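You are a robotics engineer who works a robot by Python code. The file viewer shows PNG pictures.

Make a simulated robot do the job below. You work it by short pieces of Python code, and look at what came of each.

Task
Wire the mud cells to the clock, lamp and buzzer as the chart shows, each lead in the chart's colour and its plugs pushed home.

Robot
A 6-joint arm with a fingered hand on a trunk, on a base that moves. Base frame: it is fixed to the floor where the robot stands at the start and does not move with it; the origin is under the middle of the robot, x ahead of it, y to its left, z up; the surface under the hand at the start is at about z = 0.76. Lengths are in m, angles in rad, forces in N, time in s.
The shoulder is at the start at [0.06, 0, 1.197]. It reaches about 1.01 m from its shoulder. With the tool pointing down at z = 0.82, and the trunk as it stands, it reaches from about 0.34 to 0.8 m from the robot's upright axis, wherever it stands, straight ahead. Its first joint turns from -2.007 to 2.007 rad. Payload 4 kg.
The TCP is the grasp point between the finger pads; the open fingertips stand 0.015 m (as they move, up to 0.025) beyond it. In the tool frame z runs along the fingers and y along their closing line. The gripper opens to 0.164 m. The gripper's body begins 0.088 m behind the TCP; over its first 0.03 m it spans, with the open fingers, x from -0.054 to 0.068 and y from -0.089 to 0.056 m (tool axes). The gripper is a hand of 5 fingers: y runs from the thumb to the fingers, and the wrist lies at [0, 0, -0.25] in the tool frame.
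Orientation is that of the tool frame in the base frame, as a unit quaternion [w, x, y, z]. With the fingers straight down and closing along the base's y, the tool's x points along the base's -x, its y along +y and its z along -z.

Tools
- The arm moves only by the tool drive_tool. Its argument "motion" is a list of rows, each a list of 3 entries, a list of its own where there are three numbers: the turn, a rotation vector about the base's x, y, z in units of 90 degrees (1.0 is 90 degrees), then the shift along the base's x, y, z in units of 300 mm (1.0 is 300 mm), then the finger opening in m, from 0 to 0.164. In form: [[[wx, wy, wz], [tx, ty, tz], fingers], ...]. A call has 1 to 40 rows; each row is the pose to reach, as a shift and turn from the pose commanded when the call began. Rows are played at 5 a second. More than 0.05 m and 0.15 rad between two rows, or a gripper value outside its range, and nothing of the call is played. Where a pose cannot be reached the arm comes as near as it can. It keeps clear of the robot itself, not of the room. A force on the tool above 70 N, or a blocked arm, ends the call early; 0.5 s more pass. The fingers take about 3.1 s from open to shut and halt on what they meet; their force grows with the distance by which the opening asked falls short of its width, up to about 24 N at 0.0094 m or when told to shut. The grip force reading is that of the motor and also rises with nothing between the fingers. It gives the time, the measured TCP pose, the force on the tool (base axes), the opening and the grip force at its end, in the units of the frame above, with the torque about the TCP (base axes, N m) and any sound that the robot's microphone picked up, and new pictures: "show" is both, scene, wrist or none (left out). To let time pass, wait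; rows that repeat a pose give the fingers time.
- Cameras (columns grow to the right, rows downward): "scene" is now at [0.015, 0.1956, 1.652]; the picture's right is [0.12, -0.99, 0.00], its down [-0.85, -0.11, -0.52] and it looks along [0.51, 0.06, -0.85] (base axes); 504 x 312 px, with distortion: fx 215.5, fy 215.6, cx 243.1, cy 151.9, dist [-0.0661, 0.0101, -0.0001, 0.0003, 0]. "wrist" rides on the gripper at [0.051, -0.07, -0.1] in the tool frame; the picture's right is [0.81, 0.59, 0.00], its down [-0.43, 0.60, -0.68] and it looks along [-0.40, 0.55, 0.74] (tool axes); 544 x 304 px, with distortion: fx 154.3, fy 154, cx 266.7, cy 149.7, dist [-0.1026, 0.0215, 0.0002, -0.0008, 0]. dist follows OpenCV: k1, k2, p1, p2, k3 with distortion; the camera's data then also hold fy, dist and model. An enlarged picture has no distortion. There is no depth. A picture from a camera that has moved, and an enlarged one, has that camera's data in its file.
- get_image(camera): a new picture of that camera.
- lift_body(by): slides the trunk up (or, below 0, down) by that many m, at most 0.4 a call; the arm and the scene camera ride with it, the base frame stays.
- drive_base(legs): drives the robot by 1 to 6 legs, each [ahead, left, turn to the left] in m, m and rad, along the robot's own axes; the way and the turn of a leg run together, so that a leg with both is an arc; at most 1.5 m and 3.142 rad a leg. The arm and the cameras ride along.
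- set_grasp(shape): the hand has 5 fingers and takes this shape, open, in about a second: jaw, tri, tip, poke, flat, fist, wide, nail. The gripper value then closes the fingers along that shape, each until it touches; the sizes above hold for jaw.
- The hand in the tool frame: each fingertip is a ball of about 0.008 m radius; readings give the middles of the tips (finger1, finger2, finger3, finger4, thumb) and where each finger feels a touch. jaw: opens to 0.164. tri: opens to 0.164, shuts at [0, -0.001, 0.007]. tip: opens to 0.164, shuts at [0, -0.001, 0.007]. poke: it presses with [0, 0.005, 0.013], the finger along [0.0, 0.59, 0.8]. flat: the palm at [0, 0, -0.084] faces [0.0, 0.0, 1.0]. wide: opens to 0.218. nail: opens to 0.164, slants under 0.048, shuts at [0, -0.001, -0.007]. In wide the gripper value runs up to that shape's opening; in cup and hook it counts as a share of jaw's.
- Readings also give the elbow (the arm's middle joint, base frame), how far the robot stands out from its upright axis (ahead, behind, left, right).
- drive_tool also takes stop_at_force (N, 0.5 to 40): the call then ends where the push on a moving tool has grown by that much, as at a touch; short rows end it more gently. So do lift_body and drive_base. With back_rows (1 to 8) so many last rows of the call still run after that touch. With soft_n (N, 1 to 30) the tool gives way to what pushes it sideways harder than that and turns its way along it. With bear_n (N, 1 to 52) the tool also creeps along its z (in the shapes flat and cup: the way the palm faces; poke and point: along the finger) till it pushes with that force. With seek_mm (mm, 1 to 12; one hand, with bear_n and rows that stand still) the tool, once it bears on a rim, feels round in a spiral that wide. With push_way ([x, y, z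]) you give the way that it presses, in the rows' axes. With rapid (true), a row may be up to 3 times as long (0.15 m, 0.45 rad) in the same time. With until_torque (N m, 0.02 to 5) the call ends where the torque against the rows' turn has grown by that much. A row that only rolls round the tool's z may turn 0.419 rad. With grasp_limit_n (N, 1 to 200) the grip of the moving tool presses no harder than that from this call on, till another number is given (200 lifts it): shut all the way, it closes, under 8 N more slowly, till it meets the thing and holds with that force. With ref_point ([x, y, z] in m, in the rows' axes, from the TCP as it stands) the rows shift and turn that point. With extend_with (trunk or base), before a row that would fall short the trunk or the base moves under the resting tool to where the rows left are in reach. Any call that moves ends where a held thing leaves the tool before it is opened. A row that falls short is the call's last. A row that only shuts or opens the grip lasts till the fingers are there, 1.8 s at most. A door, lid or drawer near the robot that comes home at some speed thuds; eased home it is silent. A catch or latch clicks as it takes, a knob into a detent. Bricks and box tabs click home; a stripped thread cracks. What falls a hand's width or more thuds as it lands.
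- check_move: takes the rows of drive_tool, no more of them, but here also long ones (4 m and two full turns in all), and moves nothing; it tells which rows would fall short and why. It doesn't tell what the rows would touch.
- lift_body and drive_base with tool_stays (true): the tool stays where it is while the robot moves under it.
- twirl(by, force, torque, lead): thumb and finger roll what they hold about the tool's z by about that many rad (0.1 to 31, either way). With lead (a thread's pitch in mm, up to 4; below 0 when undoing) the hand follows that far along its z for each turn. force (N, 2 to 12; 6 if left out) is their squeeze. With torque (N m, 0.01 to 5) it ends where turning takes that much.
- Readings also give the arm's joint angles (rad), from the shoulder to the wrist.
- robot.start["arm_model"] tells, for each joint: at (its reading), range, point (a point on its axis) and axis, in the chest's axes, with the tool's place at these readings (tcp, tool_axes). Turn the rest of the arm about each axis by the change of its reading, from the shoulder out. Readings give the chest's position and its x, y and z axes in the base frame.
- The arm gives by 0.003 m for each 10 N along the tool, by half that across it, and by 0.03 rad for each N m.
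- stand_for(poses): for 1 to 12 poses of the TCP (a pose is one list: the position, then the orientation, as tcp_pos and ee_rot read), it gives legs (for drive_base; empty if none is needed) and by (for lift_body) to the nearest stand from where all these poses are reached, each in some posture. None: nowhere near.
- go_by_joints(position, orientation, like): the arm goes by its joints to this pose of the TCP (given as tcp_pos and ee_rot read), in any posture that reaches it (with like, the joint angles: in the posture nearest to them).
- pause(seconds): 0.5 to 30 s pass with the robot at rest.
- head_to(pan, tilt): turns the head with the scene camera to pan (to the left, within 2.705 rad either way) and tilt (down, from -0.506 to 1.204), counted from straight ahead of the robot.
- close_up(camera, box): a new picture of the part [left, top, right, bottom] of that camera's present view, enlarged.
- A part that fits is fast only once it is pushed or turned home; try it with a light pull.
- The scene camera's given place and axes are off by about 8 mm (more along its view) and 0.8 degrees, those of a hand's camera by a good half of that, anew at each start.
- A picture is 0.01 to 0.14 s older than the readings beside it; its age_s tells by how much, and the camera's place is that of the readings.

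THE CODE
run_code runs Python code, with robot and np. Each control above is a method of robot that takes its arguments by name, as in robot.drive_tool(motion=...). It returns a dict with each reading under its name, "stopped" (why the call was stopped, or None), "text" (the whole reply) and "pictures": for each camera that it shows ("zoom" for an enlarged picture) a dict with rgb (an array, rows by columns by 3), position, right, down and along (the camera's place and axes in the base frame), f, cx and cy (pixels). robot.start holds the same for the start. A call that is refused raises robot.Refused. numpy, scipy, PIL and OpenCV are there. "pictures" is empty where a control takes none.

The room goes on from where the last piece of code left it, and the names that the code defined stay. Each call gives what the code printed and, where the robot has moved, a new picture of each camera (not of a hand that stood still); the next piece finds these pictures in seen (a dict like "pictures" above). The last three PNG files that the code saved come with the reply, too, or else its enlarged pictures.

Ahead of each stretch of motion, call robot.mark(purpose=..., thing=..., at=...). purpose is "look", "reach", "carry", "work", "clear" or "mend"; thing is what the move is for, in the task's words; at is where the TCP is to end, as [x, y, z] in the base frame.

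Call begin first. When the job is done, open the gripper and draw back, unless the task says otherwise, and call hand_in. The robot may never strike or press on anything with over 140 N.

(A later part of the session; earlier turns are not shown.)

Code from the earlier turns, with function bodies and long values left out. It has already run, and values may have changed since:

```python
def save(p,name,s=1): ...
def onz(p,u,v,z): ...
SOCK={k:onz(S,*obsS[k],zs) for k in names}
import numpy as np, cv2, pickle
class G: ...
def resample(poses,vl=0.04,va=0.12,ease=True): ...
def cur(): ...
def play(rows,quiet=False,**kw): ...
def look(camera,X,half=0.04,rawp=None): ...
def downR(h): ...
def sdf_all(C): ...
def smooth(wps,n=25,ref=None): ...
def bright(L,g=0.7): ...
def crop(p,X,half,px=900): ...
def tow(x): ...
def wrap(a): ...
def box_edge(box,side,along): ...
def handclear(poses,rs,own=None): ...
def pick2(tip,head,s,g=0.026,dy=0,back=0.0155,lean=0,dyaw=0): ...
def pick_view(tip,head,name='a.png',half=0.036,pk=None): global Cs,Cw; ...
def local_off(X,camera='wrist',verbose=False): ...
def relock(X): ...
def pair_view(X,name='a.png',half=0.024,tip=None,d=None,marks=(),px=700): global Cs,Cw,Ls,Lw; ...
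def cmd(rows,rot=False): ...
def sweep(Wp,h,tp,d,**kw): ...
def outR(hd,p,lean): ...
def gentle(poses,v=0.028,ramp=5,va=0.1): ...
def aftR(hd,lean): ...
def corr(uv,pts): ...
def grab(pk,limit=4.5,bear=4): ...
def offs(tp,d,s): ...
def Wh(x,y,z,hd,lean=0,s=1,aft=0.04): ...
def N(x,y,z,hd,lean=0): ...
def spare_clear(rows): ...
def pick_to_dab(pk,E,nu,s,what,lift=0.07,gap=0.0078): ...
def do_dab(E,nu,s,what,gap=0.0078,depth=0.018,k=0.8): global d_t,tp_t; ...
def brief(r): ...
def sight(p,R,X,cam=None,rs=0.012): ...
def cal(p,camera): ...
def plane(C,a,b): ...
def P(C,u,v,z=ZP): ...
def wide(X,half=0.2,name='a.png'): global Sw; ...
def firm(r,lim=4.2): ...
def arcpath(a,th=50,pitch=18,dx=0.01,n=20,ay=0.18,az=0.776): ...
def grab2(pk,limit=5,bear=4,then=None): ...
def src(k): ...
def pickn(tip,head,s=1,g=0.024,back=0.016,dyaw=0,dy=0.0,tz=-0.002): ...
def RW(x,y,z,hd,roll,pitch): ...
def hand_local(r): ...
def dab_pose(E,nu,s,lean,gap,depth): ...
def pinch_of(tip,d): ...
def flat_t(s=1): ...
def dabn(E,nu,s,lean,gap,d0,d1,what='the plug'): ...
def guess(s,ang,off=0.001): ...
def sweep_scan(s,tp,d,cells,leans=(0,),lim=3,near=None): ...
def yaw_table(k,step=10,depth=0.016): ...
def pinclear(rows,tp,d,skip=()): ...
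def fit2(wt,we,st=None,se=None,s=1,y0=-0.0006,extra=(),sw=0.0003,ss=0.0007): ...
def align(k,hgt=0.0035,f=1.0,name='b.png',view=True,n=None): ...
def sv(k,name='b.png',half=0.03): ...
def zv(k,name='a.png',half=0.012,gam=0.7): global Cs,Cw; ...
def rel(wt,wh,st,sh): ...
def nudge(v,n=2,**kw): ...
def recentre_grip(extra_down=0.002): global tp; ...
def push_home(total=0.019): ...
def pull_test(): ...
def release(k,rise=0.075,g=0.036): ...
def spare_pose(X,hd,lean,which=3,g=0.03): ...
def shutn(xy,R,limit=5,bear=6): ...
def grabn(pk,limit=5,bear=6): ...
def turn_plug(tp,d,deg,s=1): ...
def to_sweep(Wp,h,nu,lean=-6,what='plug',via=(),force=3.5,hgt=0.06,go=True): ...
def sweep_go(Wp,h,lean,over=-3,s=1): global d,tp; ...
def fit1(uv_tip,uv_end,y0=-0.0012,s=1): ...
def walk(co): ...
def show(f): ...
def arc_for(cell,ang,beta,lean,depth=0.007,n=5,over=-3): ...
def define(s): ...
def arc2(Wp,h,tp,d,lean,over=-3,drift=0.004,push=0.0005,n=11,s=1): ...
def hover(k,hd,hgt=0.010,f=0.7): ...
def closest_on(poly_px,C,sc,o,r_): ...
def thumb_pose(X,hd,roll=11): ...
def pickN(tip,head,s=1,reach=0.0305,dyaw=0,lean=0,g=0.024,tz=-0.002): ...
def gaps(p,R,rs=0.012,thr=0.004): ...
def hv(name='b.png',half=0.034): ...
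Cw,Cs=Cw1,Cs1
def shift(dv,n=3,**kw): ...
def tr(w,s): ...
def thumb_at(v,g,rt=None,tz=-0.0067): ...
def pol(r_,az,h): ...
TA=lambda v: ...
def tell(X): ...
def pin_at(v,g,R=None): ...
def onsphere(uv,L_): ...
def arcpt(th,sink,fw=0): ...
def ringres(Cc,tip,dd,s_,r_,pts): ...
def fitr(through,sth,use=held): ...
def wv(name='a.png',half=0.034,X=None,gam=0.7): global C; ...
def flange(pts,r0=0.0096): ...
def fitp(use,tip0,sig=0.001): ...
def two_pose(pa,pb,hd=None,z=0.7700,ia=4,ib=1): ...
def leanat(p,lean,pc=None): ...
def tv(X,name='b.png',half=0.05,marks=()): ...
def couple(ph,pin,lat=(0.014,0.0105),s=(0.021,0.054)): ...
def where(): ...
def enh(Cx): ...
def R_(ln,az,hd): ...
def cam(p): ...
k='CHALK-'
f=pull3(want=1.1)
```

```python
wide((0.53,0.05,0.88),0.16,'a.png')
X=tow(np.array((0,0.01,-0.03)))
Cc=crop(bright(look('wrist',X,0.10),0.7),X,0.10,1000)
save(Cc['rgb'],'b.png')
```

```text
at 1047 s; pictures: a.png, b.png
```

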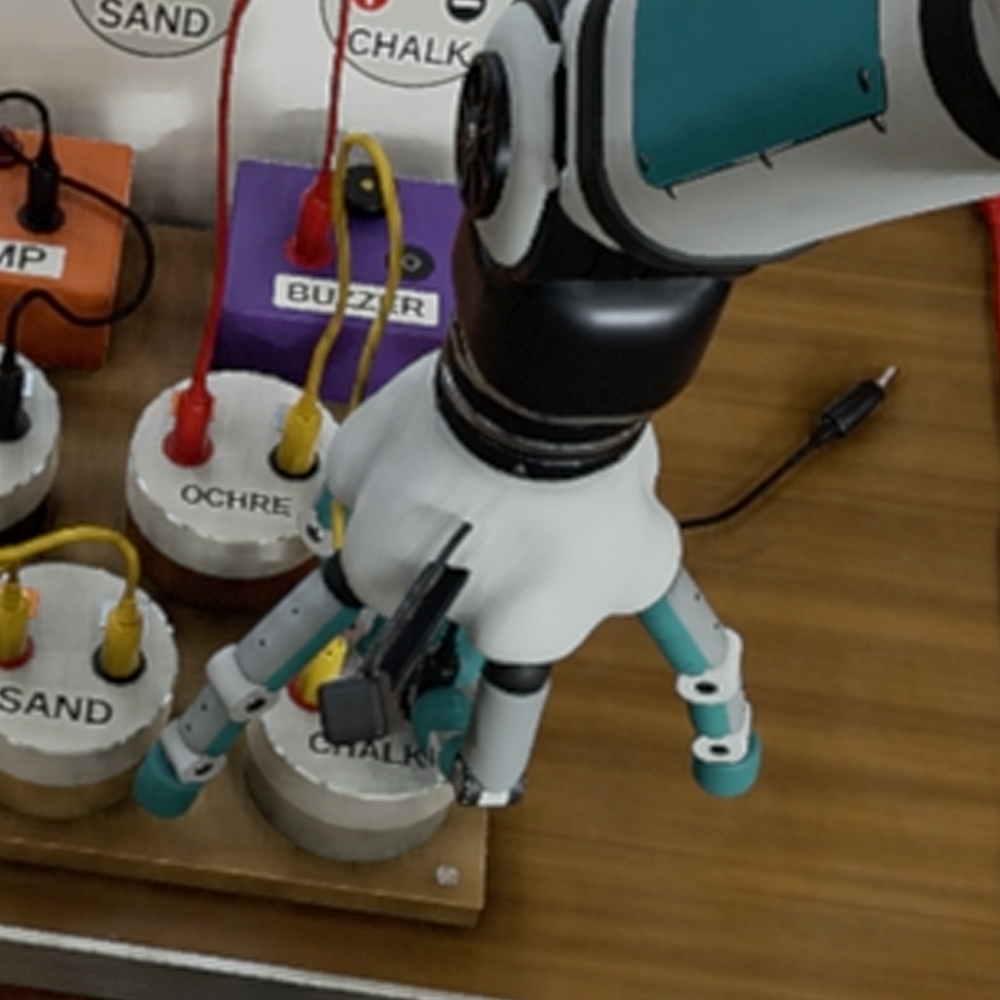

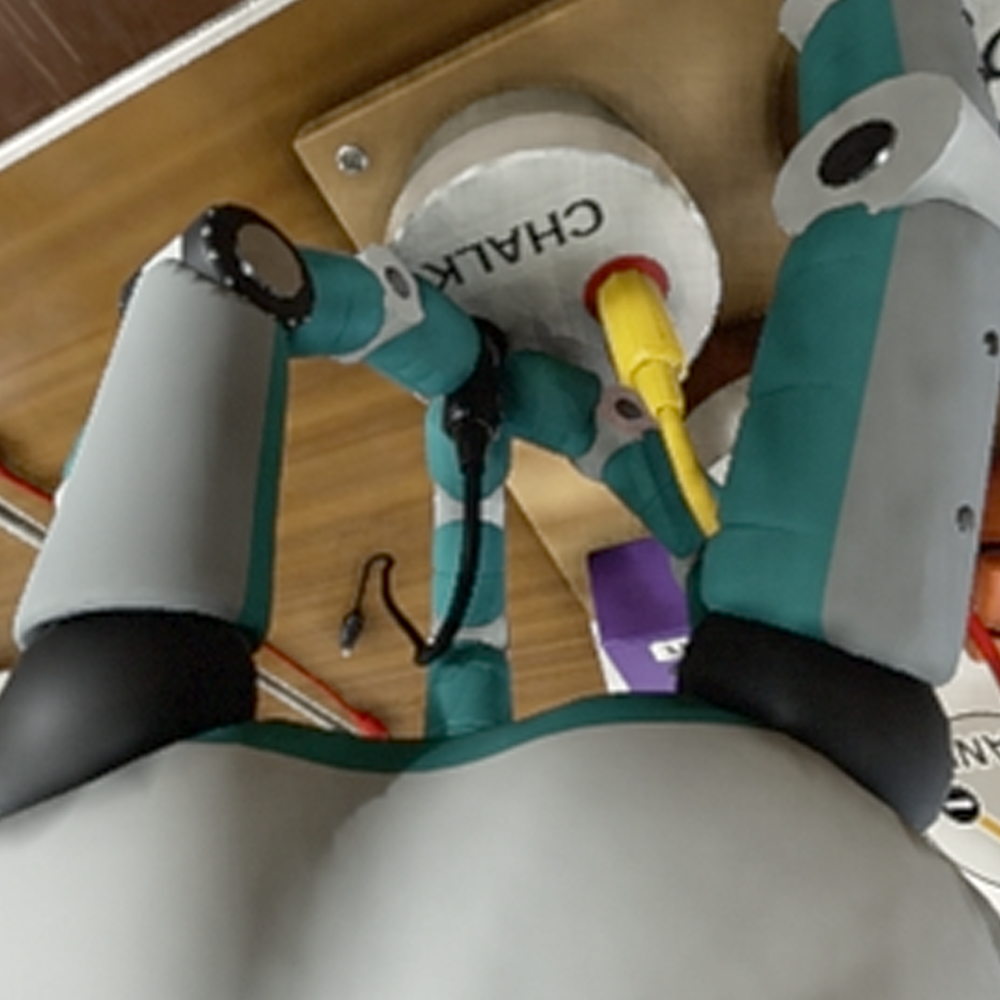

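```python
r=slide_out(-118,then=(0,-0.03,0.03))
print(r.get('stopped'),G.p,G.r['force'])
wide((0.58,0.0,0.84),0.2,'a.png')
```

```text
[(12.7, 'plug CHALK+', 'tip1', 0), (43.6, 'CHALK', 'tip1', 0), (46.7, 'plug SAND-', 'spare0', 0)]
1051.8 STOP stopped in row 8: the force on the tool changed by as much as was aske tcp [0.4739, 0.0341, 0.8828] F [1.4, 1.3, 0.4] gap 0.0312 0.0 touch None  j [-0.1, 0.14, 2.21, 0.0, 0.8, -0.07]
    off target mm [ 14.   55.2 -44.5] deg [-0.13  0.56 -0.16]
stopped in row 8: the force on the tool changed by as much as was asked; the commanded pose now lies on the row's line, as far along as the tool got [0.4739 0.0341 0.8828] [1.4, 1.3, 0.4]
at 1052 s; pictures: scene, wrist, a.png
```

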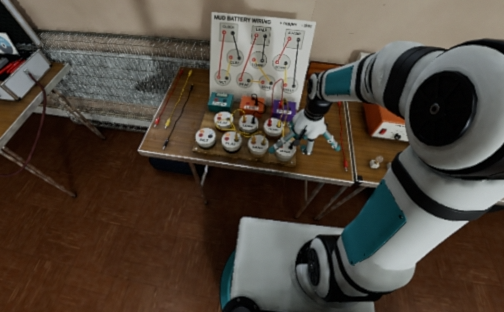

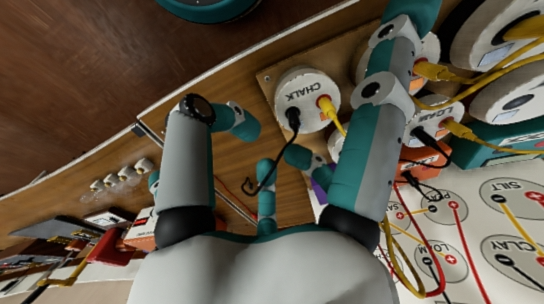

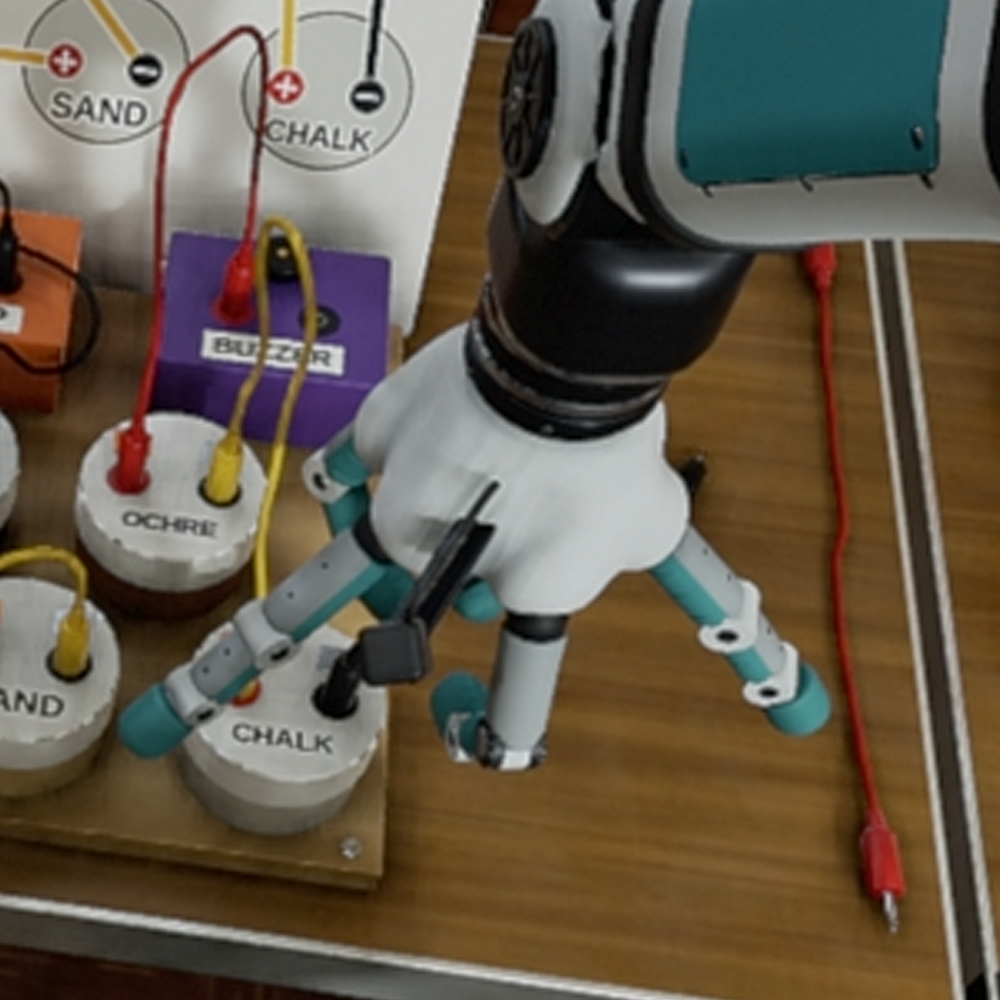

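```python
X=tow(np.array((0,0.01,0.0)))
Cc=crop(bright(look('wrist',X,0.10),0.7),X,0.08,1000)
save(Cc['rgb'],'b.png')
print(G.r['text'][-900:])
```

```text
0.0341, 0.8828]
ee_rot: [-0.003, 0.645, 0.764, -0.004]
force: [1.4, 1.3, 0.4]
torque: [0.05, -0.01, -0.02]
finger_gap: 0.0312
finger_force: 0.0
shape: nail
fingertips: [[0.1112, -0.036, -0.0105], [0.0142, 0.0182, -0.0086], [-0.0142, 0.0194, -0.0079], [-0.1132, -0.0367, -0.0108], [0.0001, -0.0227, -0.0076]]
joint angles: [-0.096, 0.136, 0.0, 2.213, 0.002, 0.799, -0.072]
elbow: [0.1631, 0.0021, 1.3883]
joints allow a turn about the tool's z of: [2.967, -2.793]
trunk travel left (down, up): [-0.573, 0.417]
robot x, y, heading: [0.0149, -0.0058, 0.001]
stands out: [0.532, 0.314, 0.308, 0.308]
chest position: [0.017, -0.0032, 1.0441]
chest axes: [[1.0, -0.0002, -0.0009], [0.0002, 1.0, -0.001], [0.0009, 0.001, 1.0]]
head pan, tilt: [0.126, 1.025]
stopped in row 8: the force on the tool changed by as much as was asked; the commanded pose now lies on the row's line, as far along as the tool got
at 1052 s; pictures: b.png
```

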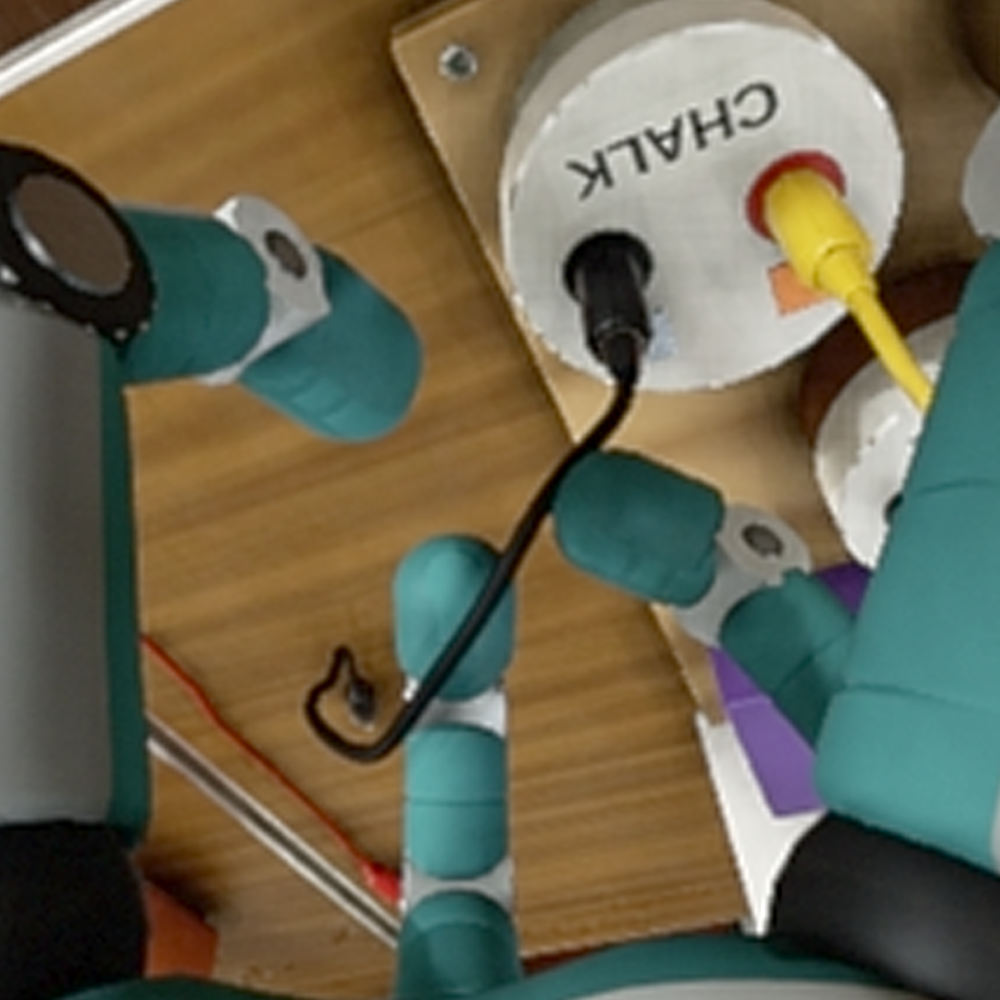

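```python
a=cur()
W=[a,(a[0]+np.array((0.008,0.0,0.008)),downR(100),0.04),(a[0]+np.array((0.018,-0.004,0.03)),downR(102),0.045),(a[0]+np.array((0.03,-0.015,0.07)),downR(108),0.045)]
pp=resample(smooth(W),vl=0.012)
robot.mark(purpose='clear',thing='black cord of the plug in CHALK−',at=[float(v) for v in W[-1][0]])
r=play(pp,stop_at_force=2.5)
wide((0.60,-0.03,0.82),0.2,'a.png')
X=tow(np.array((0,0.01,0.03)))
Cc=crop(bright(look('wrist',X,0.10),0.7),X,0.12,1000)
save(Cc['rgb'],'b.png')
```

```text
1055.5  tcp [0.5029, 0.0192, 0.953] F [0.2, 0.8, 0.2] gap 0.0473 0.0 touch None  j [-0.05, 0.09, 2.06, 0.0, 0.99, -0.26]
    off target mm [-1.   0.1  0.2] deg [ 0.23  0.12 -0.18]
at 1056 s; pictures: scene, wrist, a.png, b.png
```

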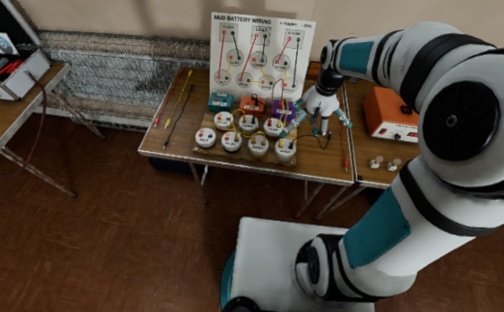

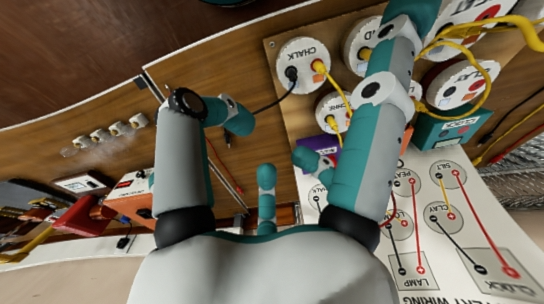

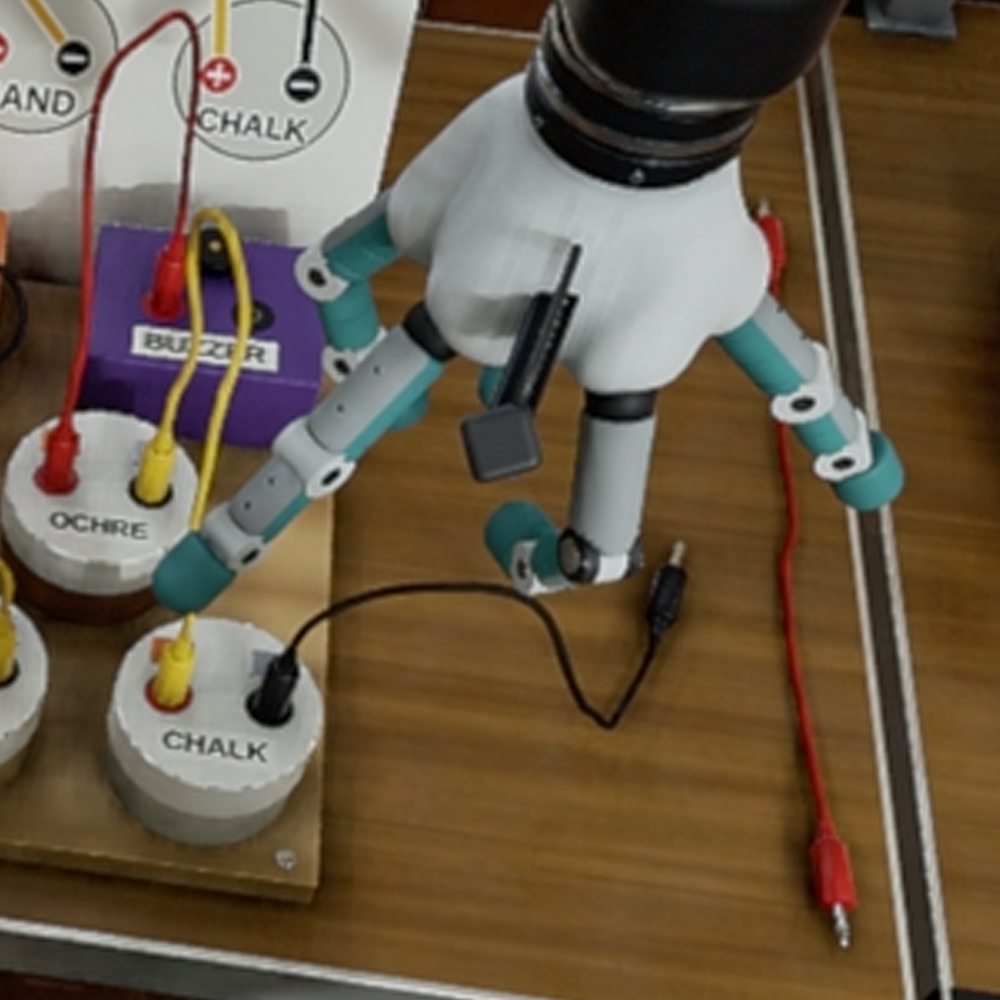

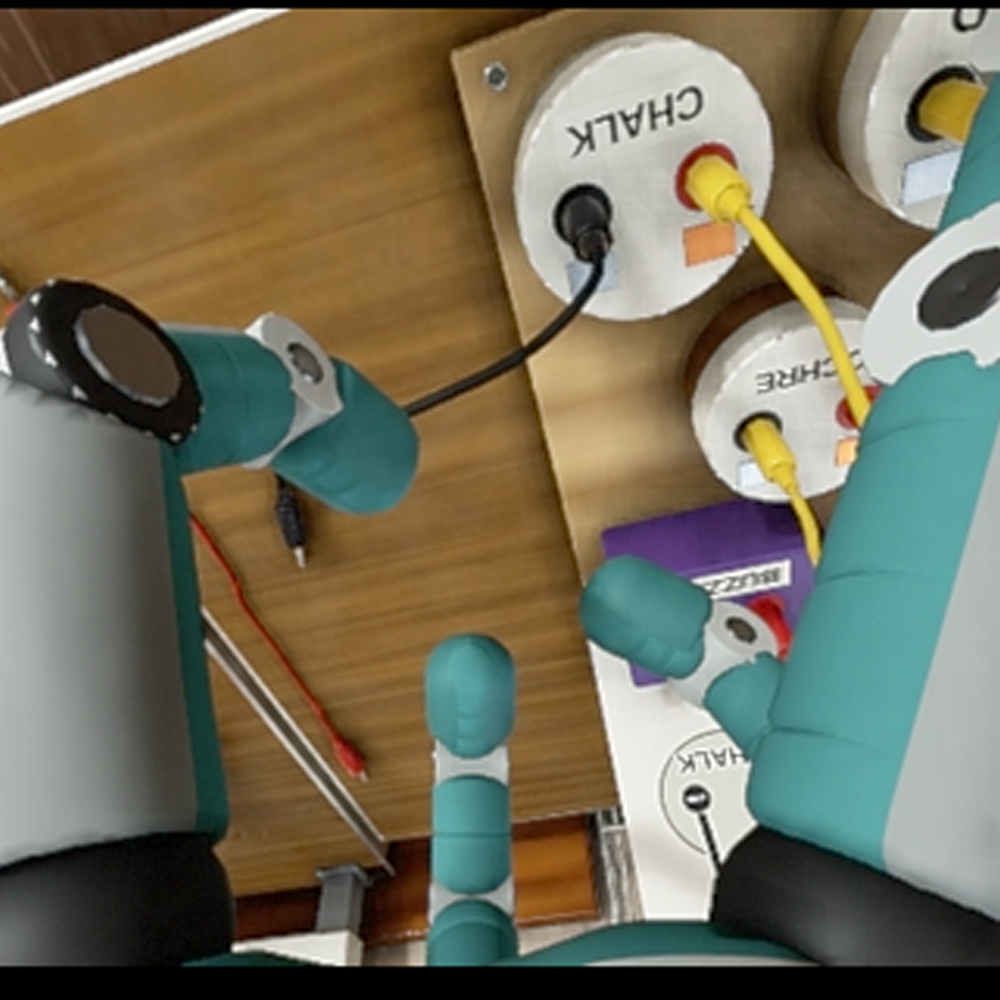

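```python
Tt=onz(Sw,679,543,0.7655) if False else None
for f_ in ['P','onz','lying','pickN','grab4','gaps','handclear','hole_pose','leanR','tv']:
    try:
        show(globals()[f_])
    except Exception as ex:
        print(f_,'ERR',ex)
print(G.os,G.ow)
```

```text
def P (C, u, v, z=0.7667) : return onz(C,u,v,z)

def onz (p, u, v, z) : U=ray(p,u,v); o=U0; d=U1; return (o+((d*(z-o[2]))/d[2]))

def lying (wt, we, st=None, se=None, z=0.7664) : o={}; if_false wt>L62; append z; o['wt']=P(*[Cw]+wt,**); L62: if_false we>L118; append z; o['we']=P(*[Cw]+we,**); L118: if_false st>L192; o['st']=P(Cs,(st[0]-700),st[1],z); L192: if_false se>L266; o['se']=P(Cs,(se[0]-700),se[1],z); L266: L320: for {}; U=it; k_=U0; v=U1; MAP_ADD; >L320; L396: v.round(4).tolist(); v=k_; k_=~; print(o.items()); t=o.get('wt',o.get('st')); e=o.get('we',o.get('se')); if_false wt>L608; if_true we>L608; e=((o['se']+o['wt'])-o['st']); L608: if_false we>L670; if_true wt>L670; t=((o['st']+o['we'])-o['se']); L670: u=unit((t-e)); hd=float(np.degrees(np.arctan2(u[1],u[0]))); tip=(((t+e)/2)+((u*LPL)/2)); print('tip',tip.round(4),'head',round(hd,1),'length',np.linalg.norm((t-e)).round(4)); return (tip,hd); v=?; k_=?

def pickN (tip, head, s=1, reach=0.0305, dyaw=0, lean=0, g=0.024, tz=-0.002) : R=leanR((head+dyaw),s,lean); c=(tip-(hvec(head)*reach)); c[2]=0.769; return ((c-R.apply([0,-0.0012,tz])),R,g)

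def grab4 (pk, limit=4.5, bear=6) : b=cmd([pk],rot=True)[0]; L44: for []; h_=it; if_true (h_(<)((G.cpos[2]-b[0][2])-0.002))>L122; >L44; L122: append up(b,h_); >L44; L148: h_=(0.022, 0.014, 0.008); rows=(?+[up(b,0.004),up(b,0.002)]); a=cur(); ang=(rows[0][1]*a[1].inv()).magnitude(); if_false (ang(>)0.1)>L690; n=int(np.ceil((ang/0.1))); sl=Slerp([0,1],Rot.concatenate([a[1],rows[0][1]])); L544: for []; u=it; append ((a[0]+((rows[0][0]-a[0])*np.array([u,u,(u*u)]))),sl(u),rows[0][2]); >L544; L674: u=np.linspace(0,1,(n+1))[1:-1]; rows=(?+rows); L690: r=play(rows,quiet=True); if_false r.get('touch')>L856; print('   touch on the way down',r['touch'],tow(G.tips[(1, 2, 4)])[(slice(None,None),2)]); L856: if_false r.get('touch')>L1012; if_false (tow(G.tips[(1, 2, 4)])[(slice(None,None),2)].max()(>)0.7735)>L1012; return False; L1012: L1034: for range(2); i=it; G.cpos=np.r_[(b[0][:2],G.p[2])]; if_false (i(==)0)>L1244; >L1246; L1244: L1246: r=[(G.cpos,b[1],G.cg)]((4*2),bear_n=bear,quiet=True); tz=tow(G.tips[(1, 2, 4)])[(slice(None,None),2)]; print('   pressed',tz,r.get('mean force'),r.get('touch')); if_true (r['force'][2](>)(bear*0.7))>L1454; >L1034; L1454: play; >L1462; L1458: L1462: return shutn(b[0][:2],b[1],limit,bear); h_=?

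def gaps (p, R, rs=0.012, thr=0.004) : U=hand_spheres(p,R,rs); C=U0; Rr=U1; L=U2; D=sdf_all(C); best={}; L90: for D.items(); U=it; kk=U0; dd=U1; dd=(dd-Rr); L160: for np.where((dd<thr))[0]; i=it; key=(kk,L[i]); best[key]=min(best.get(key,9),dd[i]); >L160; L246: >L90; L254: MAKE_FUNCTION; return <code>(best.items()())

def handclear (poses, rs, own=None) : best=(99, '', ''); L10: for poses; U=it; p=U0; R=U1; g=U2; U=hand_spheres(p,R,rs); C=U0; Rr=U1; L=U2; L96: for []; l=it; append l.startswith('tip'); >L96; L138: l=L; tipm=~(np.array); L206: for sdf_all(C).items(); U=it; k=U0; d=U1; d=(d-Rr); if_false (k(==)own)>L290; d=np.where((tipm|(d>0.001)),9,d); L290: i=d.argmin(); if_true ((d[i]*1000)(<)best[0])>L354; >L206; L354: best=(round((float(d[i])*1000),1),k,L[i]); >L206; L420: >L10; L428: return best; l=?

def hole_pose (k, head, lean, h=0.005, back=0.0) : R=leanR(head,G.s,lean); w=R.apply(d); hw=np.degrees(np.arctan2(w[1],w[0])); R=(Rot.from_rotvec((UP*np.radians(((((head-hw)+180)%360)-180))))*R); return (((((SOCK[k]+G.ow)+(UP*h))-(hvec(head)*back))-R.apply(tp)),R,0.0)

def leanR (h, s, lean) : if_false (s(>)0)>L190; return (Rot.from_rotvec((np.cross(UP,hvec(h))*np.radians(lean)))*downR(h)); L190: return (?*?((h+180)))

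def tv (X, name='b.png', half=0.05, marks=()) : L134: for []; t=it; append np.r_[(t[:2],0.7664)]; >L134; L192: t=tow(G.tips)[(1, 2, 4)]; ?(pair_view,np.array(X,float),half=name,marks=(half+list(marks))); return; t=?

[-0.0009 -0.0002  0.    ] [0.0001 0.0006 0.    ]
at 1056 s; pictures: none, as the robot has not moved
```

```python
t_=P(Sw,679,543)-G.os+G.ow; e_=P(Sw,656,643)-G.os+G.ow
print(t_,e_,np.linalg.norm(t_-e_),np.degrees(np.arctan2(*(t_-e_)[[1,0]])))
show(sdf_all)
k='BUZZER-'
for ln,an in ((20,43),(30,35)):
    hole_scan2(k,-1,hps=range(-140,-60,5),ang=an,lean=ln,need=-5)
print(SOCK['BUZZER-'],SOCK['BUZZER+'])
```

```text
[ 0.6321 -0.1211  0.7667] [ 0.5781 -0.1069  0.7667] 0.05581358881913067 -14.744181382870897
def sdf_all (C) : D={}; D['table']=np.where((C[(slice(None,None),0)]>0.4),(C[(slice(None,None),2)]-G.zt),np.hypot((0.4-C[(slice(None,None),0)]),np.maximum((C[(slice(None,None),2)]-G.zt),0))); MAKE_FUNCTION; ext=<code>; ex=unit((SOCK['SILT+']-SOCK['CHALK-'])); ey=ex; ex=np.array([ey[1],-ey[0],0]); MAKE_FUNCTION; SET_FUNCTION_ATTRIBUTE; box=<code>; L432: for ('SILT', 'PEAT', 'SAND', 'CHALK', 'CLAY', 'LOAM', 'OCHRE'); n=it; c=((SOCK[(n+'+')]+SOCK[(n+'-')])/2); D[n]=ext((np.linalg.norm((C-c)[(slice(None,None),slice(None,2))],axis=1)-0.0395),(C[(slice(None,None),2)]-c[2])); >L432; L632: L640: for ('CLOCK', 'LAMP', 'BUZZER'); n=it; c=((SOCK[(n+'+')]+SOCK[(n+'-')])/2); D[n]=box((c+(ex*0.002)),0.041,0.05,c[2]); if_true (n(!=)'CLOCK')>L760; >L640; L760: if_false (n(==)'BUZZER')>L874; >L876; L874: L876: if_false (n(==)'BUZZER')>L924; >L926; L924: L926: D[(n+'top')]=(0.012-0.008)((C[(slice(None,None),2)]-c[2]),(0.008-0.016)); >L640; L954: np.linalg.norm(((C-c)-(ex*0.029))[(slice(None,None),slice(None,2))],axis=1); c=((SOCK['LOAM+']+SOCK['LOAM-'])/2); D['board']=box((c+(ex*0.005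)),0.152,0.204,(G.zt+0.0135)); c=(((SOCK['LAMP+']+SOCK['LAMP-'])/2)+(ex*0.085)); nn=((-ex*np.cos(np.radians(30)))+np.array((0, 0, 0.5))); D['chart']=ext((np.abs(((C-c)@ey))-0.21),((C-c)@nn)); D['supply']=box(np.array((0.73, -0.385, 0)),0.13,0.125,(G.zt+0.12)); L1494: for G.done; k=it; D[('plug '+k)]=ext((np.linalg.norm((C-SOCK[k])[(slice(None,None),slice(None,2))],axis=1)-0.007),((C[(slice(None,None),2)]-SOCK[k][2])-0.045)); >L1494; L1680: L1746: for getattr(G,'cables',{}).items(); U=it; k=U0; P=U1; D[('cable '+k)]=(np.linalg.norm((C[(slice(None,None),None)]-P[None]),axis=2).min(1)-0.002); >L1746; L1894: return D

BUZZER- s -1 | -140: -3(pBUZZER+) end 5(BUZZER,+0) see 19 | -135: -1(pBUZZER+) end 7(BUZZERtop,+0) see 18 | -130: 1(pBUZZER+) end 6(BUZZERtop,+0) see 17 | -125: 3(pBUZZER+) end 4(BUZZERtop,+0) see 15 | -120: 4(pBUZZER+) end 4(BUZZERtop,+0) see 11 | -115: 5(pBUZZER+) end 3(BUZZERtop,+0) see 7 | -110: 6(pBUZZER+) end 2(BUZZERtop,+0) see 3 | -105: 7(pBUZZER+) end 2(BUZZERtop,+0) see -1 | -100: 8(pBUZZER+) end 2(BUZZERtop,+0) see -6 | -95: 5(pBUZZER+) end 2(BUZZERtop,+0) see -8 | -90: 4(pBUZZER+) end 2(BUZZERtop,+0) see -8 | -85: 2(pBUZZER+) end 2(BUZZERtop,+0) see -8 | -80: -0(pBUZZER+) end 2(BUZZERtop,+0) see -8 | -75: -3(pBUZZER+) end 2(BUZZERtop,+0) see -7 | -70: -5(pBUZZER+) end 2(OCHRE,+3) see -6
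BUZZER- s -1 | -140: -1(pBUZZER+) end 5(BUZZER,+0) see 15 | -135: 1(pBUZZER+) end 7(BUZZERtop,+0) see 15 | -130: 3(pBUZZER+) end 6(BUZZERtop,+0) see 11 | -125: 4(pBUZZER+) end 4(BUZZERtop,+0) see 8 | -120: 5(pBUZZER+) end 4(BUZZERtop,+0) see 4 | -115: 6(pBUZZER+) end 3(BUZZERtop,+0) see 0 | -110: 7(pBUZZER+) end 2(BUZZERtop,+0) see -3 | -105: 8(pBUZZER+) end 2(BUZZERtop,+0) see -7 | -100: 9(pBUZZER+) end 2(BUZZERtop,+0) see -8 | -95: 7(pBUZZER+) end 2(BUZZERtop,+0) see -8 | -90: 5(pBUZZER+) end 2(BUZZERtop,+0) see -8 | -85: 3(pBUZZER+) end 2(BUZZERtop,+0) see -7 | -80: 1(pBUZZER+) end 2(BUZZERtop,+0) see -9 | -75: -1(pBUZZER+) end 2(BUZZERtop,+0) see -6 | -70: -3(pBUZZER+) end 2(OCHRE,+3) see -5
[0.6869 0.0694 0.821 ] [0.6884 0.1073 0.821 ]
at 1056 s; pictures: none, as the robot has not moved
```

```python
X=np.array((0.685,0.075,0.821))
pair_view(X,'a.png',half=0.06)
for px in ((322,257),(320,381),(100,228),(87,347)):
    print(px,(P(Sw,*px,z=0.8195)-G.os+G.ow).round(4))
```

```text
(322, 257) [0.7266 0.0408 0.8195]
(320, 381) [0.6553 0.042  0.8195]
(100, 228) [0.7315 0.137  0.8195]
(87, 347) [0.6615 0.139  0.8195]
at 1056 s; pictures: a.png
```

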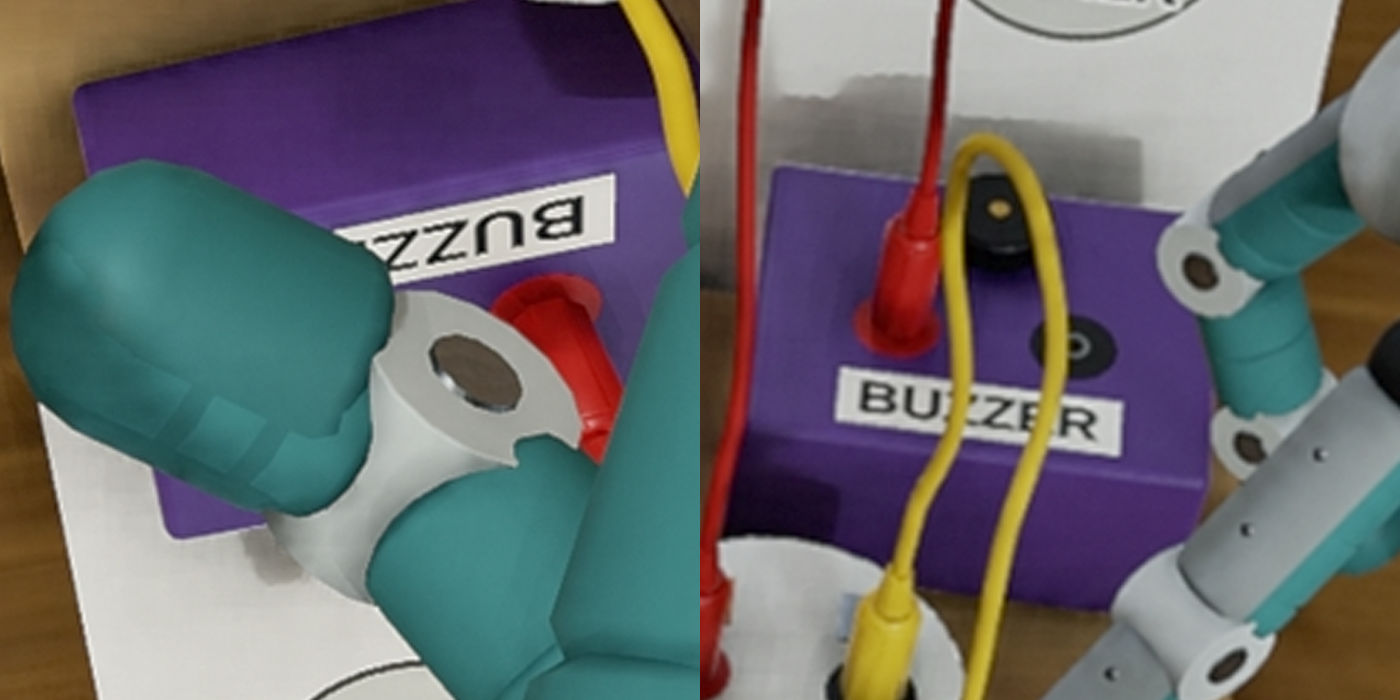

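```python
for px in ((507,480),(35,432),(75,168),(375,345),(197,325)):
    print(px,P(Cs,*px,z=0.8195).round(4))
def bedge(x): return np.array((x,0.0402-(x-0.6555)*0.038,0.8213))
G.s=-1
G.spare='now'
for x in (0.662,0.670,0.69,0.71):
  for dH in (5,12,20):
    o=[]
    for ln,an in ((12,40),(16,40),(22,35)):
        P_=dab3('BUZZER',-92,ln,ang=an,dH=dH,n=4,E=bedge(x))
        w=handclear(P_,0.012,'BUZZER')
        o.append('%d/%d: %s | %s'%(ln,an,w,gaps(*P_[-1][:2],rs=0.012,thr=0.003)))
    print(x,dH,' || '.join(o))
```

```text
(507, 480) [0.6538 0.0414 0.8195]
(35, 432) [0.6543 0.1407 0.8195]
(75, 168) [0.733  0.136  0.8195]
(375, 345) [0.6886 0.0694 0.8195]
(197, 325) [0.6894 0.1076 0.8195]
0.662 5 12/40: (-8.8, 'BUZZER', 'fin1') | BUZZER/spare0 -0.4,BUZZER/fin1 -8.8,BUZZER/tip1 -5.6 || 16/40: (-9.1, 'BUZZER', 'fin1') | BUZZER/spare0 0.5,BUZZER/fin1 -9.1,BUZZER/tip1 -6.0 || 22/35: (-8.2, 'BUZZER', 'fin1') | table/spare3 -6.2,BUZZER/fin1 -8.2,BUZZER/tip1 -5.4
0.662 12 12/40: (-10.0, 'BUZZER', 'spare0') | BUZZER/spare0 -10.0,BUZZER/fin1 -6.5,BUZZER/tip1 -3.0 || 16/40: (-6.3, 'BUZZER', 'fin1') | BUZZER/spare0 -4.6,BUZZER/fin1 -6.3,BUZZER/tip1 -3.5,BUZZER/tip4 2.7 || 22/35: (-6.2, 'table', 'spare3') | table/spare3 -6.2,BUZZER/fin1 -5.0,BUZZER/tip1 -2.9,BUZZER/tip4 2.5
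0.662 20 12/40: (-10.0, 'BUZZER', 'spare0') | BUZZER/spare0 -10.0,BUZZER/fin1 -2.3,BUZZER/tip1 -0.2,BUZZER/tip4 1.5 || 16/40: (-4.6, 'BUZZER', 'spare0') | BUZZER/spare0 -4.6,BUZZER/fin1 -2.3,BUZZER/tip1 -0.7,BUZZER/tip4 0.6 || 22/35: (-6.2, 'table', 'spare3') | table/spare3 -6.2,BUZZER/fin1 -1.5,BUZZER/tip1 -0.1,BUZZER/tip4 0.3
0.67 5 12/40: (-8.8, 'BUZZER', 'fin1') | BUZZER/spare0 -8.4,BUZZER/fin1 -8.8,BUZZER/tip1 -5.6 || 16/40: (-9.1, 'BUZZER', 'fin1') | BUZZER/spare0 -4.6,BUZZER/fin1 -9.1,BUZZER/tip1 -6.1 || 22/35: (-8.2, 'BUZZER', 'fin1') | table/spare3 -6.2,BUZZER/fin1 -8.2,BUZZER/tip1 -5.4
0.67 12 12/40: (-10.0, 'BUZZER', 'spare0') | BUZZER/spare0 -10.0,BUZZER/fin1 -6.5,BUZZER/tip1 -3.0,BUZZER/tip4 2.6 || 16/40: (-6.3, 'BUZZER', 'fin1') | BUZZER/spare0 -4.6,BUZZER/fin1 -6.3,BUZZER/tip1 -3.5,BUZZER/tip4 1.9 || 22/35: (-6.2, 'table', 'spare3') | table/spare3 -6.2,BUZZER/fin1 -5.0,BUZZER/tip1 -2.9,BUZZER/tip4 1.8
0.67 20 12/40: (-10.0, 'BUZZER', 'spare0') | BUZZER/spare0 -10.0,BUZZER/fin1 -2.3,BUZZER/tip1 -0.3,BUZZER/tip4 -0.3 || 16/40: (-4.6, 'BUZZER', 'spare0') | BUZZER/spare0 -4.6,BUZZER/fin1 -2.3,BUZZER/tip1 -0.7,BUZZER/fin4 2.9,BUZZER/tip4 -1.1 || 22/35: (-6.2, 'table', 'spare3') | table/spare3 -6.2,BUZZER/fin1 -1.5,BUZZER/tip1 -0.1,BUZZER/tip4 -1.2
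0.69 5 12/40: (-10.0, 'BUZZER', 'spare0') | BUZZER/spare0 -10.0,BUZZER/fin1 -8.8,BUZZER/tip1 -5.6,plug B/spare0 1.8 || 16/40: (-9.1, 'BUZZER', 'fin1') | BUZZER/spare0 -4.6,BUZZER/fin1 -9.1,BUZZER/tip1 -6.1,plug B/spare0 2.1 || 22/35: (-8.2, 'BUZZER', 'fin1') | table/spare3 -6.2,BUZZER/fin1 -8.2,BUZZER/tip1 -5.5
0.69 12 12/40: (-10.0, 'BUZZER', 'spare0') | BUZZER/spare0 -10.0,BUZZER/fin1 -6.5,BUZZER/tip1 -3.0,BUZZER/fin4 0.4,BUZZER/tip4 1.8,plug B/spare0 -6.4 || 16/40: (-6.3, 'BUZZER', 'fin1') | BUZZER/spare0 -4.6,BUZZER/fin1 -6.3,BUZZER/tip1 -3.5,BUZZER/fin4 -0.2,BUZZER/tip4 1.1,plug B/spare0 -6.2 || 22/35: (-6.2, 'table', 'spare3') | table/spare3 -6.2,BUZZER/fin1 -5.0,BUZZER/tip1 -2.9,BUZZER/fin4 0.1,BUZZER/tip4 1.2,plug B/spare0 -5.2
0.69 20 12/40: (-15.3, 'plug BUZZER+', 'spare0') | BUZZER/spare0 -10.0,BUZZER/fin1 -2.3,BUZZER/tip1 -0.3,BUZZER/fin4 -5.0,BUZZER/tip4 -2.1,plug B/spare0 -14.0 || 16/40: (-14.7, 'plug BUZZER+', 'spare0') | BUZZER/spare0 -4.6,BUZZER/fin1 -2.3,BUZZER/tip1 -0.7,BUZZER/fin4 -5.1,BUZZER/tip4 -2.8,plug B/spare0 -14.7 || 22/35: (-14.0, 'plug BUZZER+', 'spare0') | table/spare3 -6.2,BUZZER/fin1 -1.5,BUZZER/tip1 -0.1,BUZZER/fin4 -4.6,BUZZER/tip4 -2.7,plug B/spare0 -13.1
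0.71 5 12/40: (-14.8, 'plug BUZZER+', 'spare0') | BUZZER/spare0 -10.0,BUZZER/fin1 -1.3,BUZZER/tip1 -4.7,plug B/spare0 -13.7 || 16/40: (-14.9, 'plug BUZZER+', 'spare0') | BUZZER/spare0 -4.6,BUZZER/fin1 -1.3,BUZZER/tip1 -5.0,plug B/spare0 -12.9 || 22/35: (-14.8, 'plug BUZZER+', 'spare0') | table/spare3 -6.2,BUZZER/fin1 -1.3,BUZZER/tip1 -4.6,plug B/spare0 -14.6
0.71 12 12/40: (-10.0, 'BUZZER', 'spare0') | BUZZER/spare0 -10.0,BUZZER/fin1 -1.0,BUZZER/tip1 -2.8,BUZZER/fin4 0.4,BUZZER/tip4 1.8,plug B/spare0 -5.2 || 16/40: (-7.0, 'plug BUZZER+', 'spare0') | BUZZER/spare0 -4.6,BUZZER/fin1 -1.0,BUZZER/tip1 -3.2,BUZZER/fin4 -0.2,BUZZER/tip4 1.1,plug B/spare0 -5.8 || 22/35: (-7.2, 'plug BUZZER+', 'spare0') | table/spare3 -6.2,BUZZER/fin1 -0.8,BUZZER/tip1 -2.6,BUZZER/fin4 0.1,BUZZER/tip4 1.2,plug B/spare0 -6.6
0.71 20 12/40: (-10.0, 'BUZZER', 'spare0') | BUZZER/spare0 -10.0,BUZZER/fin1 0.4,BUZZER/tip1 -0.2,BUZZER/fin4 -5.0,BUZZER/tip4 -2.1 || 16/40: (-5.3, 'BUZZER', 'fin4') | BUZZER/spare0 -4.6,BUZZER/fin1 0.3,BUZZER/tip1 -0.7,BUZZER/fin4 -5.3,BUZZER/tip4 -2.8 || 22/35: (-6.2, 'table', 'spare3') | table/spare3 -6.2,BUZZER/fin1 0.7,BUZZER/tip1 -0.1,BUZZER/fin4 -4.6,BUZZER/tip4 -2.7,plug B/spare0 2.3
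at 1056 s; pictures: none, as the robot has not moved
```

```python
_sdf0=sdf_all
define('''
def boxsdf(Cq,c,hx,hy,top):
    ey=unit(SOCK['SILT+']-SOCK['CHALK-']); ex=np.array([ey[1],-ey[0],0])
    q=np.c_[np.abs((Cq-c)@ex)-hx,np.abs((Cq-c)@ey)-hy,Cq[:,2]-top]
    return np.linalg.norm(np.maximum(q,0),axis=1)+np.minimum(q.max(1),0)
def sdf_all(Cq):
    D=_sdf0(Cq)
    c=mid('BUZZER')+np.array((0.0035,0.001,0))
    D['BUZZER']=boxsdf(Cq,c,0.0375,0.0495,0.8195)
    return D
''')
G.spare='in'
for x in (0.659,0.664):
  for dH in (14,20,26):
    o=[]
    for ln,an in ((15,40),(18,35),(18,42)):
        P_=dab3('BUZZER',-92,ln,ang=an,dH=dH,n=4,E=bedge(x)+np.array((0,0.0003,0)))
        o.append('%d/%d: %s'%(ln,an,gaps(*P_[-1][:2],rs=0.012,thr=0.004).replace('BUZZER','B')))
    print(x,dH,' || '.join(o))
print('ref CHALK side dab (done before, worked):')
P_=dab3('CHALK',-80,15.5,ang=44,dH=10,n=4); print(gaps(*P_[-1][:2],rs=0.012,thr=0.004))
G.spare='now'
```

```text
0.659 14 15/40: table/spare3 1.6,B/spare0 -5.3,B/fin1 -3.6,B/tip1 -1.3 || 18/35: table/spare3 -2.5,B/spare0 -1.3,B/fin1 -2.6,B/tip1 -0.5 || 18/42: table/spare3 -4.4,B/spare0 -3.1,B/fin1 -4.3,B/tip1 -2.2
0.659 20 15/40: table/spare3 1.6,B/spare0 -7.6,B/fin1 -0.9,B/tip1 0.8 || 18/35: table/spare3 -2.5,B/spare0 -2.1,B/fin1 0.0,B/tip1 1.6 || 18/42: table/spare3 -4.4,B/spare0 -4.0,B/fin1 -1.6,B/tip1 -0.1
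0.659 26 15/40: table/spare3 1.6,B/spare0 -7.6,B/fin1 1.7,B/tip1 2.7 || 18/35: table/spare3 -2.5,B/spare0 -2.1,B/fin1 2.6,B/tip1 3.5 || 18/42: table/spare3 -4.4,B/spare0 -4.0,B/fin1 1.0,B/tip1 1.9,B/tip4 3.9
0.664 14 15/40: table/spare3 1.6,B/spare0 -7.6,B/fin1 -3.6,B/tip1 -1.3 || 18/35: table/spare3 -2.5,B/spare0 -2.1,B/fin1 -2.6,B/tip1 -0.5 || 18/42: table/spare3 -4.4,B/spare0 -4.0,B/fin1 -4.3,B/tip1 -2.2,B/tip4 2.8
0.664 20 15/40: table/spare3 1.6,B/spare0 -7.6,B/fin1 -0.9,B/tip1 0.8,B/tip4 2.9 || 18/35: table/spare3 -2.5,B/spare0 -2.1,B/fin1 0.0,B/tip1 1.6,B/tip4 3.4 || 18/42: table/spare3 -4.4,B/spare0 -4.0,B/fin1 -1.6,B/tip1 -0.1,B/tip4 1.6
0.664 26 15/40: table/spare3 1.6,B/spare0 -7.6,B/fin1 1.7,B/tip1 2.7,B/tip4 1.8,plug B/spare0 2.1 || 18/35: table/spare3 -2.5,B/spare0 -2.1,B/fin1 2.6,B/tip1 3.5,B/tip4 2.3,plug B/spare0 2.7 || 18/42: table/spare3 -4.4,B/spare0 -4.0,B/fin1 1.0,B/tip1 1.9,B/tip4 0.5,plug B/spare0 2.2
ref CHALK side dab (done before, worked):
table/spare3 -0.6,CHALK/spare0 -2.0,CHALK/fin1 0.4,CHALK/tip1 -0.1,plug C/spare0 2.9,plug C/spare0 -0.4
at 1056 s; pictures: none, as the robot has not moved
```

```python
print([P(Sw,*px,z=0.763).round(3)[:2].tolist() for px in ((765,205),(780,400),(792,540),(785,620),(822,830),(845,945))])
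print('cord',[P(Sw,*px,z=0.763).round(3)[:2].tolist() for px in ((656,643),(610,722))])
k='BUZZER-'
r=approach((0.6318,-0.121,0.7664),-14.7,[((0.56,-0.06,0.925),140)],'black plug for BUZZER−',s=-1,reach=0.031,dyaw=3)
```

```text
[[0.846, -0.183], [0.722, -0.176], [0.642, -0.172], [0.599, -0.164], [0.497, -0.167], [0.447, -0.169]]
cord [[0.58, -0.109], [0.538, -0.087]]
12 0.0 [0.04, 0.07, 0.04, 0.0, 0.05, 0.16] (np.float64(0.72), np.float64(0.99)) (np.float64(-1.57), np.float64(-0.33)) [(16.0, 'table', 'tip1', 11), (76.9, 'supply', 'fin4', 9), (84.1, 'plug CHALK-', 'spare0', 3), (86.2, 'board', 'fin1', 11)] | at the pick: t/spare0 2.2,t/fin1 5.2,t/tip1 0.0,t/fin2 5.2,t/tip2 0.0,t/spare3 2.2,t/fin4 5.2,t/tip4 0.0
1058.4  tcp [0.6019, -0.1129, 0.7778] F [0.4, -0.2, 0.6] gap 0.025 0.2 touch None  j [0.2, 0.64, 1.78, 0.0, 0.73, -1.57]
    off target mm [-0.2 -0.9  0.6] deg [-0.07  0.47 -0.12]
at 1058 s; pictures: scene, wrist, b.png
```

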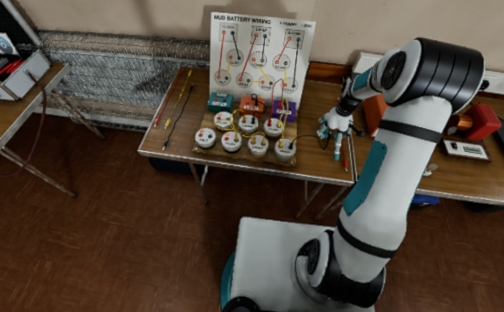

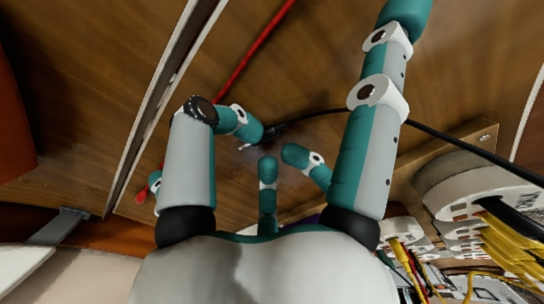

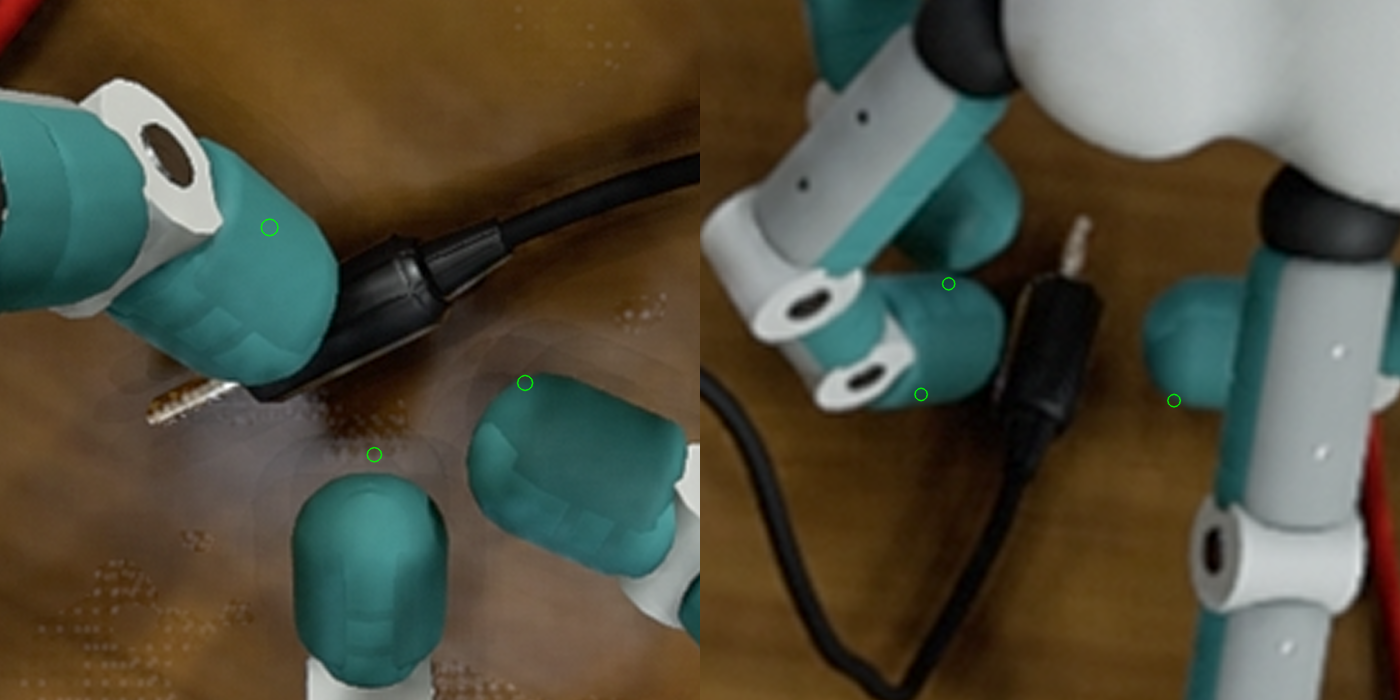

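```python
good=take((149,414),(506,237),(1084,216),(1018,476),reach=0.031)
print(good,G.r['finger_gap'],G.tips.round(4).tolist())
hv()
```

```text
{'wt': [0.6315, -0.1266, 0.7664], 'we': [0.5799, -0.111, 0.7664], 'st': [0.6334, -0.1221, 0.7664], 'se': [0.5795, -0.1069, 0.7664]}
tip [ 0.6321 -0.1268  0.7664] head -16.8 length 0.0539
   shift [  0.9  -3.8 -16.6] turn -5.0
   pressed [0.7686 0.7684 0.7685] [-0.12, 0.11, 2.42] [None, [0.0123, 0.0162, 0.0004], [-0.0121, 0.0173, 0.0005], None, [-0.0002, -0.0208, -0.0005]]
   shut 1061.6 gap 0.0107 5.8 z [0.7694 0.7687 0.768  0.7725 0.769 ] [None, [0.0077, 0.0072, -0.0046], [-0.0075, 0.0092, -0.0017], None, [0.0003, -0.0087, -0.0048]] [-0.23, 0.47, 4.5]
   eased 1063.1 gap 0.013 force 5.0 [[0.0074, 0.0054, -0.0087], [-0.008, 0.0047, -0.0084], [-0.0006, -0.007, -0.0077]] GOOD
True 0.013 [[0.0992, -0.0319, 0.0007], [0.0085, 0.011, -0.008], [-0.0083, 0.0107, -0.0084], [-0.1022, -0.0326, -0.0003], [0.0003, -0.0141, -0.0085]]
at 1063 s; pictures: scene, wrist, b.png
```

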